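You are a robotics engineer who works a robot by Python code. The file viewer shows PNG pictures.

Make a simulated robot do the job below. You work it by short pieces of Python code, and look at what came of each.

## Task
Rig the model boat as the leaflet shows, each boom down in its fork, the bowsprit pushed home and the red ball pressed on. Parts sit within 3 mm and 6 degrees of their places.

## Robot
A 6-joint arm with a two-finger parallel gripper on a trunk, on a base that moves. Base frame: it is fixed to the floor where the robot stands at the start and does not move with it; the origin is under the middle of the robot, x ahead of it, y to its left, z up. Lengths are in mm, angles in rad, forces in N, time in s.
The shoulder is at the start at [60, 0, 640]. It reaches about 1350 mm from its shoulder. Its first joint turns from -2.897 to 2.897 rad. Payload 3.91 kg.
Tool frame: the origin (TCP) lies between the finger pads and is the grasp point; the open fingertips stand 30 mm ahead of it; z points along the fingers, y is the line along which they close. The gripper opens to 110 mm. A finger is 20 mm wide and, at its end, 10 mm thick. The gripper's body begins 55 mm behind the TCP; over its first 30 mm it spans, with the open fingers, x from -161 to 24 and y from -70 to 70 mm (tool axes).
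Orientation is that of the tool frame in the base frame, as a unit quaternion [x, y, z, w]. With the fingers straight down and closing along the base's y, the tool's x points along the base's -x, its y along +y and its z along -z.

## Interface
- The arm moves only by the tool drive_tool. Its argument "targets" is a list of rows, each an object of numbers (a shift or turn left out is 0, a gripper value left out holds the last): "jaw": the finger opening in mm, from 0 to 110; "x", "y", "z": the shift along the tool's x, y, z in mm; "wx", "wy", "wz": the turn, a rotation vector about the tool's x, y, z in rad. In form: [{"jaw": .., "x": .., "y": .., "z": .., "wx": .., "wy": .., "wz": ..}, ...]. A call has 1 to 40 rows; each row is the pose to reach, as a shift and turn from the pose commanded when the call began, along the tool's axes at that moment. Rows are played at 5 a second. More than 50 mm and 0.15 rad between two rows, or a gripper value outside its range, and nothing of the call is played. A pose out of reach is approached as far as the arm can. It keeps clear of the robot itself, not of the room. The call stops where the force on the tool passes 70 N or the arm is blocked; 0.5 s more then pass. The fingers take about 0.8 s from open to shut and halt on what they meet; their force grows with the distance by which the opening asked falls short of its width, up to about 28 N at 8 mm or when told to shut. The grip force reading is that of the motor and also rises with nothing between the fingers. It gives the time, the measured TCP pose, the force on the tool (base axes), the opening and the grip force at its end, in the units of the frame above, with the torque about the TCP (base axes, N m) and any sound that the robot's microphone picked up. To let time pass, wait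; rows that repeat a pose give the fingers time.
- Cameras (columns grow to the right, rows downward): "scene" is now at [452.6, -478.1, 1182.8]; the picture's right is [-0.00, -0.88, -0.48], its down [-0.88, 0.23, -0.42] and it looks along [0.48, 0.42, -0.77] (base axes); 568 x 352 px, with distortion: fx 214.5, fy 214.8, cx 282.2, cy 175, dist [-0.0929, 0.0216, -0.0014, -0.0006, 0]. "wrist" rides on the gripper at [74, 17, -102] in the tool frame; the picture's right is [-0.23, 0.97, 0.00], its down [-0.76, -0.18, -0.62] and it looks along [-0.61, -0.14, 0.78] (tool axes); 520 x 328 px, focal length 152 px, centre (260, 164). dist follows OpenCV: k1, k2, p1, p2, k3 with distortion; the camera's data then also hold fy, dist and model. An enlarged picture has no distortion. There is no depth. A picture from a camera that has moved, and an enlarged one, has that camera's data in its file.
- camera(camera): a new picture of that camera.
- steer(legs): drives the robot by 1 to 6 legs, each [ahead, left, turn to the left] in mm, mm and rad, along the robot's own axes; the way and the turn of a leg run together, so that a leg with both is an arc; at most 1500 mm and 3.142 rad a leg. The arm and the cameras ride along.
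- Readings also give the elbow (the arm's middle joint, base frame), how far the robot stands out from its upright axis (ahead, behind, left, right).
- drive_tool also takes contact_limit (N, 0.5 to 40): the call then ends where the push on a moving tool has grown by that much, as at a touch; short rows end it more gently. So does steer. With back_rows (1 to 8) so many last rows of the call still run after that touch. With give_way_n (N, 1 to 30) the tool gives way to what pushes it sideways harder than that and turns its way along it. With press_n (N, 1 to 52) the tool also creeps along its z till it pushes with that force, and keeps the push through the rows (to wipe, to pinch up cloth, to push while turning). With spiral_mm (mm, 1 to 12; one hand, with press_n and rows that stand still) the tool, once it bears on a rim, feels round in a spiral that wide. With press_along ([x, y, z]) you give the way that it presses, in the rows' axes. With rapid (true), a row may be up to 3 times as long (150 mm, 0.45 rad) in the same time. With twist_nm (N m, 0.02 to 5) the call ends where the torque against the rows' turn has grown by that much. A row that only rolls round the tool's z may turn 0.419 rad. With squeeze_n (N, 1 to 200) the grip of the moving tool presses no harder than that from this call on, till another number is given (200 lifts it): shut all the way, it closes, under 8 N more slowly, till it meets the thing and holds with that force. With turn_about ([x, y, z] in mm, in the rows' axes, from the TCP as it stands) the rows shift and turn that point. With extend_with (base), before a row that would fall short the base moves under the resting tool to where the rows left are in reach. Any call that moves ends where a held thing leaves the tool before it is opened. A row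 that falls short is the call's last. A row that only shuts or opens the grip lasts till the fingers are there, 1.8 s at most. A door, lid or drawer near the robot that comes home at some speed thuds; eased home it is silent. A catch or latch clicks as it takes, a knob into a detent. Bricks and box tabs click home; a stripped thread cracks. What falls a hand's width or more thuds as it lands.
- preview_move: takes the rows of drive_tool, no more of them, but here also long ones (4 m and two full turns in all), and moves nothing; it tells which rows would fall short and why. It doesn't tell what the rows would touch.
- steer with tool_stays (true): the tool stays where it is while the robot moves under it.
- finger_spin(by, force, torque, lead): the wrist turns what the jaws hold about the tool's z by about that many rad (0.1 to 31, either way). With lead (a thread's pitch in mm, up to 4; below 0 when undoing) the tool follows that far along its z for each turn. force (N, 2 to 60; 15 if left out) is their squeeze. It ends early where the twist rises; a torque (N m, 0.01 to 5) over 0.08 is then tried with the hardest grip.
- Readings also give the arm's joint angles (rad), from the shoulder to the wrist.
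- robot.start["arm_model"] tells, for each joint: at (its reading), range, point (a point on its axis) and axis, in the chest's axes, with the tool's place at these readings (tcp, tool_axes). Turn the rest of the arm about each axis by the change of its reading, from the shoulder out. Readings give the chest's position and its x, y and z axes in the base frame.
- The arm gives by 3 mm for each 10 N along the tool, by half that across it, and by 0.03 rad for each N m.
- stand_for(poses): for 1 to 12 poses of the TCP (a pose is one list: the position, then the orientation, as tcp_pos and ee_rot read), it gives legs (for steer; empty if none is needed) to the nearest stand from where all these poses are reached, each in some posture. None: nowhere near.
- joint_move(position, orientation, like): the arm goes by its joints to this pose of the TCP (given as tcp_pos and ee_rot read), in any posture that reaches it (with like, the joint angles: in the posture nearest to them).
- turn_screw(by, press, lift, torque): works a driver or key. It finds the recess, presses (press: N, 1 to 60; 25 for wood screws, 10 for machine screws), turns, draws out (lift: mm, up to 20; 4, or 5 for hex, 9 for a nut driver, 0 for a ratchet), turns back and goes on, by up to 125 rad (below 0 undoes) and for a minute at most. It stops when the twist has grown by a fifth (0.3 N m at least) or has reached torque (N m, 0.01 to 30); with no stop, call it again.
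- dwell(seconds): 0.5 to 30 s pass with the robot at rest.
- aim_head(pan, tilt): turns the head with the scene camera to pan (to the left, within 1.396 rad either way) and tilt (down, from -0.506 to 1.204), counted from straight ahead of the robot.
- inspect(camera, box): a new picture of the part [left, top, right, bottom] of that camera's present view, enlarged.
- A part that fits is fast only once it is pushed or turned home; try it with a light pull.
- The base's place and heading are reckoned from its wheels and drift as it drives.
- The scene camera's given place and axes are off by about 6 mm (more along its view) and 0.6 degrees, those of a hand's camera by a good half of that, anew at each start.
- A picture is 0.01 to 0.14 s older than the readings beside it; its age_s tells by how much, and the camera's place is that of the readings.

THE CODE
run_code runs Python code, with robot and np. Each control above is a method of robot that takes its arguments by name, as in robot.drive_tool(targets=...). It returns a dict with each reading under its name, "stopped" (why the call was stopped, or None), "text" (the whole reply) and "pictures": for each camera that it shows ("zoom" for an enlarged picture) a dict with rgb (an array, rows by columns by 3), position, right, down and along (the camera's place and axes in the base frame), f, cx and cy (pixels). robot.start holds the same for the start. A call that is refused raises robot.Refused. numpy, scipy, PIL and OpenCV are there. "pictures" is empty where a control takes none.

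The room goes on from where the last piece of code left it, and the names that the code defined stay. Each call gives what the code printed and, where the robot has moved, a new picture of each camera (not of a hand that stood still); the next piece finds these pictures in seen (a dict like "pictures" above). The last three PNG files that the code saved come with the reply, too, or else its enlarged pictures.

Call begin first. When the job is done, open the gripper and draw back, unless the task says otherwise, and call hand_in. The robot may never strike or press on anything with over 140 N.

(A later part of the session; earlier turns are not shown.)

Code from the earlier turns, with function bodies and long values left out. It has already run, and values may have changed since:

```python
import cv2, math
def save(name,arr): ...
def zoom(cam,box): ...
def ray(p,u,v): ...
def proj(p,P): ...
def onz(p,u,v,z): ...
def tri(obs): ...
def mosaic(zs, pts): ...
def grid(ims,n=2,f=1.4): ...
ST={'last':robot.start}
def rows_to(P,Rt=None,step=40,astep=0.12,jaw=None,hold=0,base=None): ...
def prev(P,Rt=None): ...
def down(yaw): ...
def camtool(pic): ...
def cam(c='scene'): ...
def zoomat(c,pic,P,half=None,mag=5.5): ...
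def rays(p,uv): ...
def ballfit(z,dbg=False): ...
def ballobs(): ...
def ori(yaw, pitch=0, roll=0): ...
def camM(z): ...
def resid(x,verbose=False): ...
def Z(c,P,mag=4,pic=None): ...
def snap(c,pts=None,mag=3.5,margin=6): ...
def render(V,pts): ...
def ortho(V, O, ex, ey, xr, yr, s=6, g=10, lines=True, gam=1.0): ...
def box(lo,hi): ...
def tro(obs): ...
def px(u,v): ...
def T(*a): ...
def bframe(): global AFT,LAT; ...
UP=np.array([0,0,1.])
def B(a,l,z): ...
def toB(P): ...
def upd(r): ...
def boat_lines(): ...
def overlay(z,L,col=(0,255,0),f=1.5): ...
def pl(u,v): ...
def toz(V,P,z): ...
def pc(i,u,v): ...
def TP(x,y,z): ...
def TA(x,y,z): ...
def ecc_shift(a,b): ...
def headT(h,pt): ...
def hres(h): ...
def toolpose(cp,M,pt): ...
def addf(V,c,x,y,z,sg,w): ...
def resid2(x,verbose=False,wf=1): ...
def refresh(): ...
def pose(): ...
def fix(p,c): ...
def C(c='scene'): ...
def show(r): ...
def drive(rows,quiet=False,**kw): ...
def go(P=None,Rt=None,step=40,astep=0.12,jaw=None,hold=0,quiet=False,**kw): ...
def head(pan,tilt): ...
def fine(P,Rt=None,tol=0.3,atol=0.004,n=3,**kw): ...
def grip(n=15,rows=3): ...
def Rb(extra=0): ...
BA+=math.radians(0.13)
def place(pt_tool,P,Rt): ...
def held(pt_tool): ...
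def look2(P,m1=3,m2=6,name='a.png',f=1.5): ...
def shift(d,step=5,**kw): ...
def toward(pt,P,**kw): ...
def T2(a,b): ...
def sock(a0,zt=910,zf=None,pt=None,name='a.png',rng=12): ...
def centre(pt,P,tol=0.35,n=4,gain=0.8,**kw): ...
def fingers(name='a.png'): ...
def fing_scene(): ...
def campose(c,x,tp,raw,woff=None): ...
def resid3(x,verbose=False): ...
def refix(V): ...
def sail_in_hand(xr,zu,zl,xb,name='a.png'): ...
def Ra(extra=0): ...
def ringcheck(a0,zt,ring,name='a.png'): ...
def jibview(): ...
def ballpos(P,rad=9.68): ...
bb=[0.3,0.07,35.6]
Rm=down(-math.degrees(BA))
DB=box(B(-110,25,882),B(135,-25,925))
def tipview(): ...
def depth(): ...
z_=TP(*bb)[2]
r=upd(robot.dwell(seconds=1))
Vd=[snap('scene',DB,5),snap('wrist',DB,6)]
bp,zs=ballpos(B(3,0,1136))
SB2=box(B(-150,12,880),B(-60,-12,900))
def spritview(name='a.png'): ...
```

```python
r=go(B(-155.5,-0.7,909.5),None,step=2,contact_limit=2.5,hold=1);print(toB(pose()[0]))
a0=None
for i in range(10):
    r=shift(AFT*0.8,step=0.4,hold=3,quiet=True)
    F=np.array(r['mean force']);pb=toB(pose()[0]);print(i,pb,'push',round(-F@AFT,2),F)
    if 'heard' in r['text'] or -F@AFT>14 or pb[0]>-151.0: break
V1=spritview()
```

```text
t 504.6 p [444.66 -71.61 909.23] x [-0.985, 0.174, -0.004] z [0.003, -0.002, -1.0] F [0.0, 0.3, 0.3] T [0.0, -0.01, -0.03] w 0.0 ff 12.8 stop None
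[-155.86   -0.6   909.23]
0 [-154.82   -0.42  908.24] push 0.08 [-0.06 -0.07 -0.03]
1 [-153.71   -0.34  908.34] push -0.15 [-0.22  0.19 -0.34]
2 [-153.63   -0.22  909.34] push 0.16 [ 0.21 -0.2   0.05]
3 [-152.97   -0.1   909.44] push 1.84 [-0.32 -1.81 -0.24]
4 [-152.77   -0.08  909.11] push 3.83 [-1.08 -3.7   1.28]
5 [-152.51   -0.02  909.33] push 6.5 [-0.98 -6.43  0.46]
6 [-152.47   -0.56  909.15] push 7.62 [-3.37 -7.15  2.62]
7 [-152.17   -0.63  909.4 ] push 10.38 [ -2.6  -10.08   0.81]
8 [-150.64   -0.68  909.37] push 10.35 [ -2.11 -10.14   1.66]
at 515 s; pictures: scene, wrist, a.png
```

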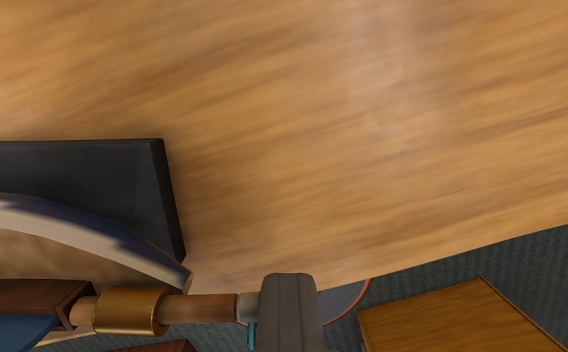

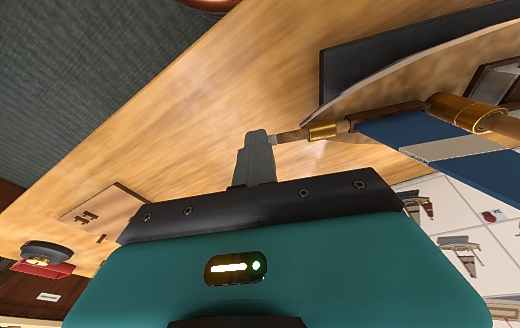

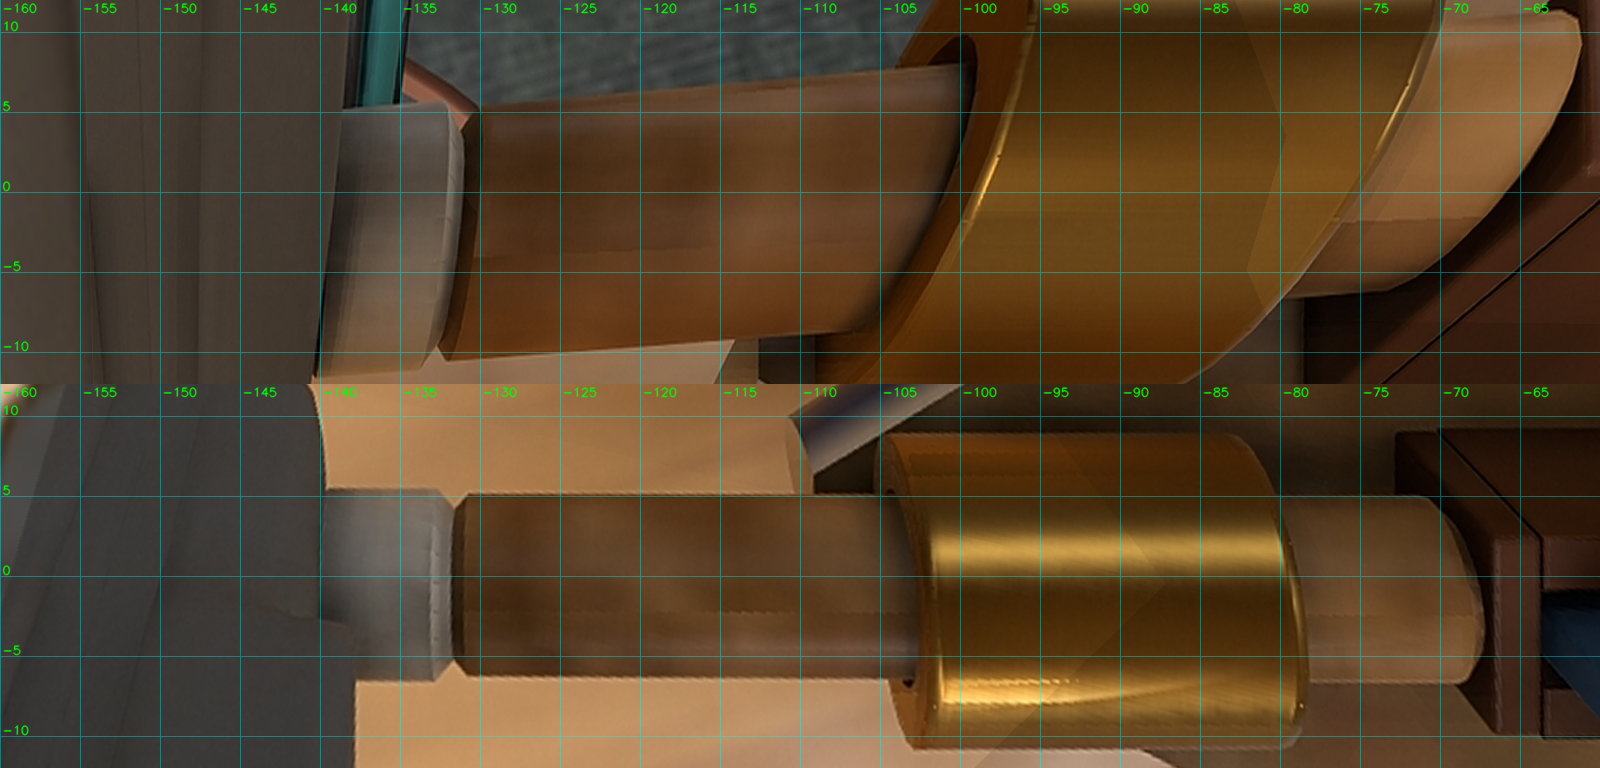

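```python
shift(-AFT*8,step=2,quiet=True);shift(-AFT*25,step=10,quiet=True)
shift([-40,0,130],step=30,jaw=110,quiet=True)
Rv=ori(-math.degrees(BA),-55)
prev(B(30,215,1060),Rv)
go(B(-150,170,1100),Rm,step=30,quiet=True)
go(B(-120,230,1060),Rv,step=25)
print(ST['last']['joint angles'],ST['last']['stands out'])
```

```text
every row is in reach
t 524.3 p [ 225.12    2.4  1058.98] x [-0.565, 0.096, -0.82] z [0.808, -0.138, -0.573] F [-0.5, 0.6, 0.1] T [0.0, -0.02, 0.0] w 110.0 ff 0.0 stop None
[-1.623, -1.023, 0.0, 2.327, -1.011, 1.901, 1.468] [305.0, 305.0, 305.0, 568.0]
at 524 s; pictures: scene, wrist
```

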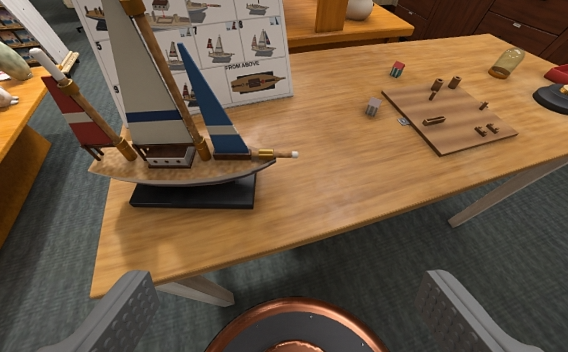

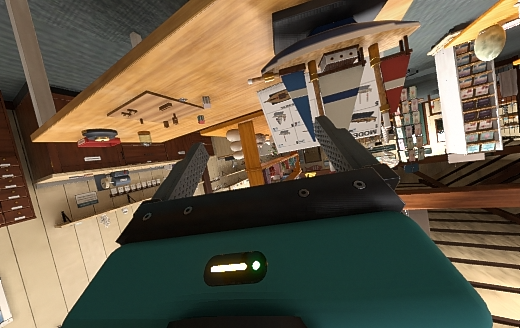

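```python
head(0.4,-0.1)
Vf=snap('scene',box(B(-150,5,860),B(200,-5,1155)),3.5)
save('a.png',ortho(Vf,B(1.4,0,0),-AFT,UP,(-215,160),(840,1165),4,20,lines=False))
save('b.png',ortho(Vf,B(1.4,0,0),-AFT,UP,(-205,30),(870,945),8,10))
```

```text
at 526 s; pictures: scene, wrist, a.png, b.png
```

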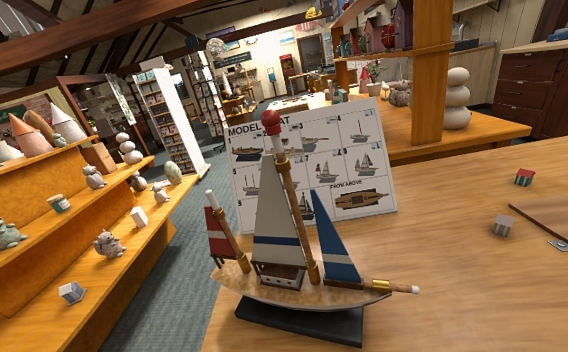

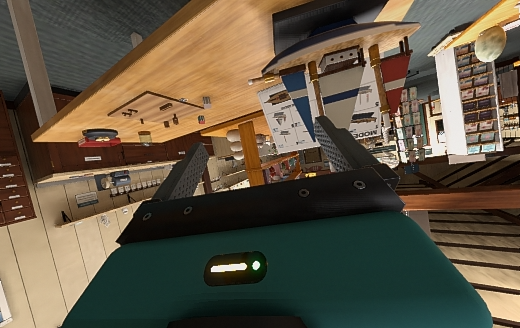

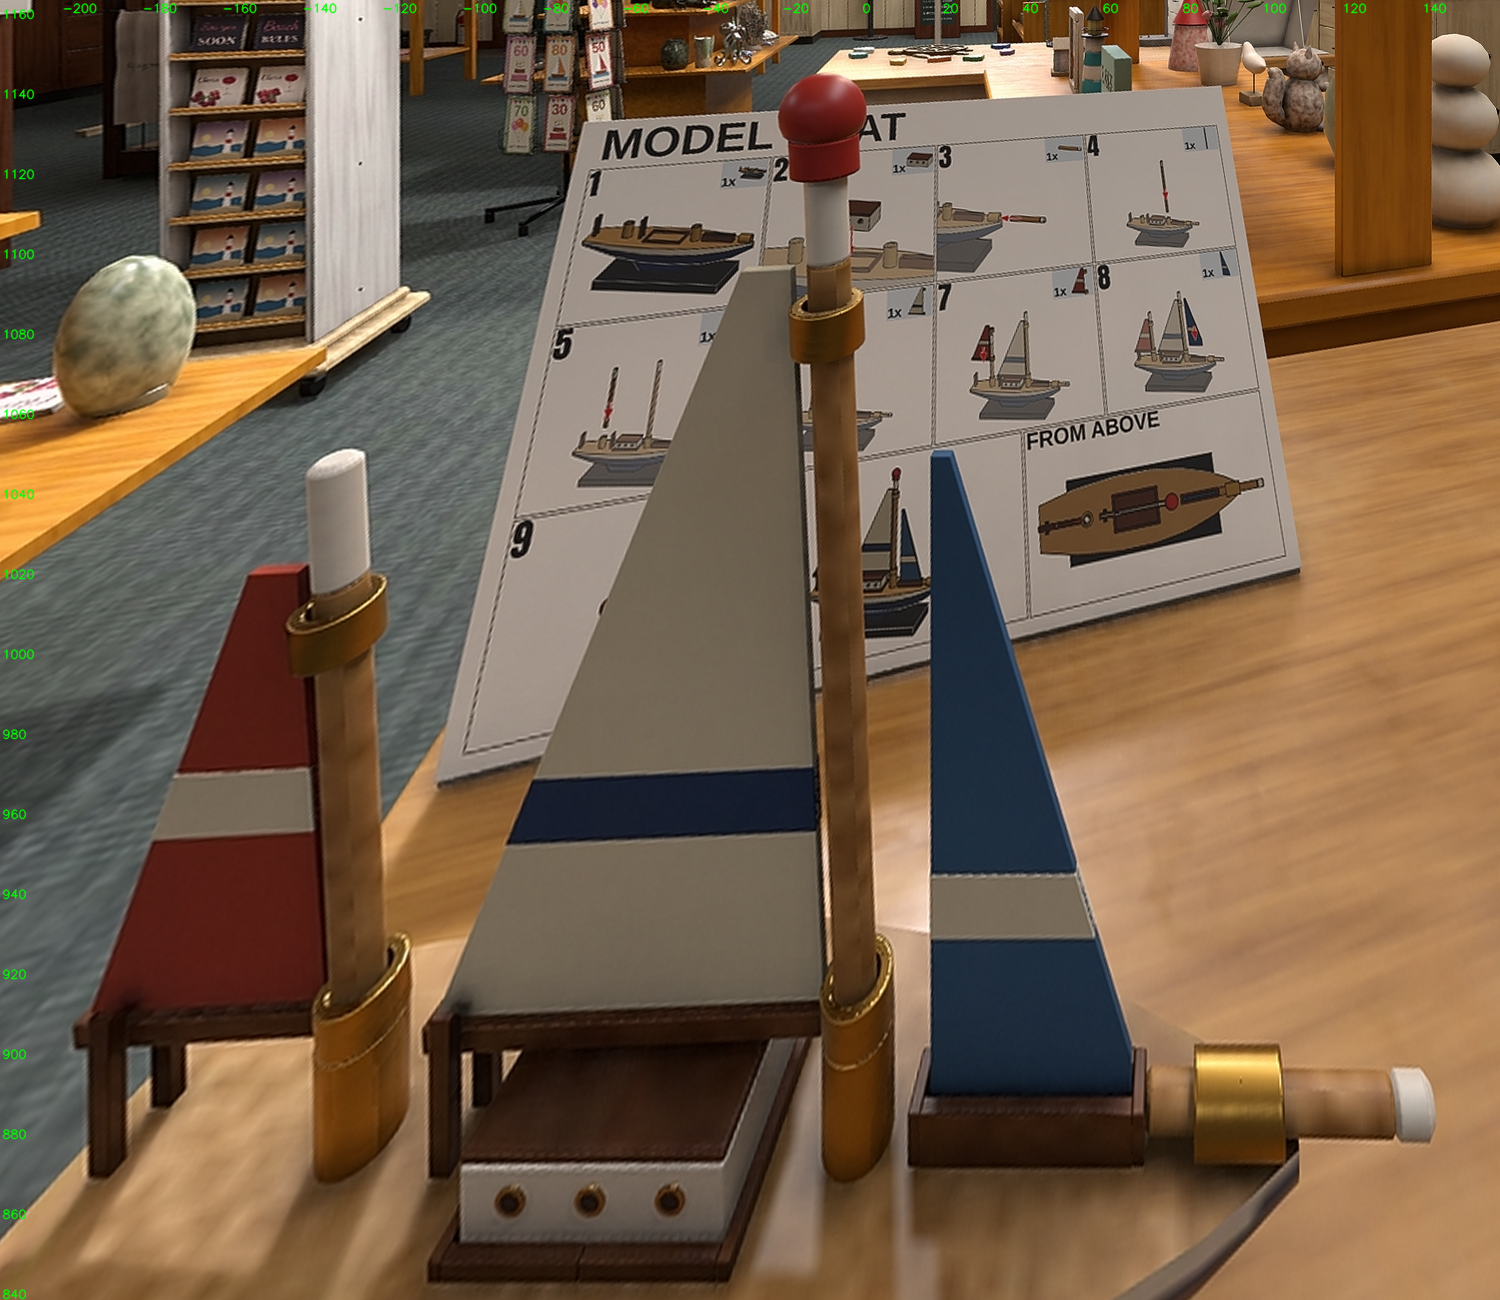

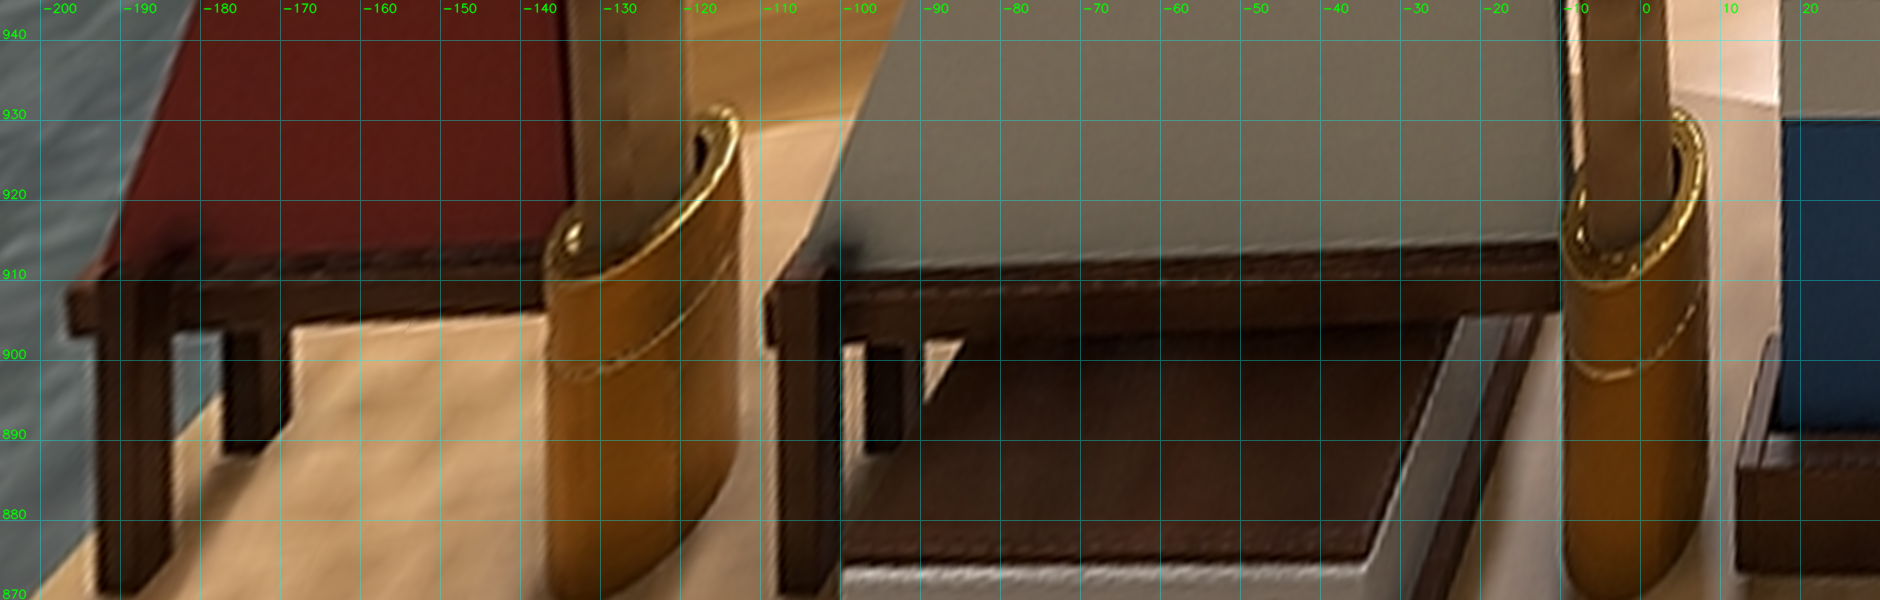

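Request:
hand_in()

```text
Handed in.
```

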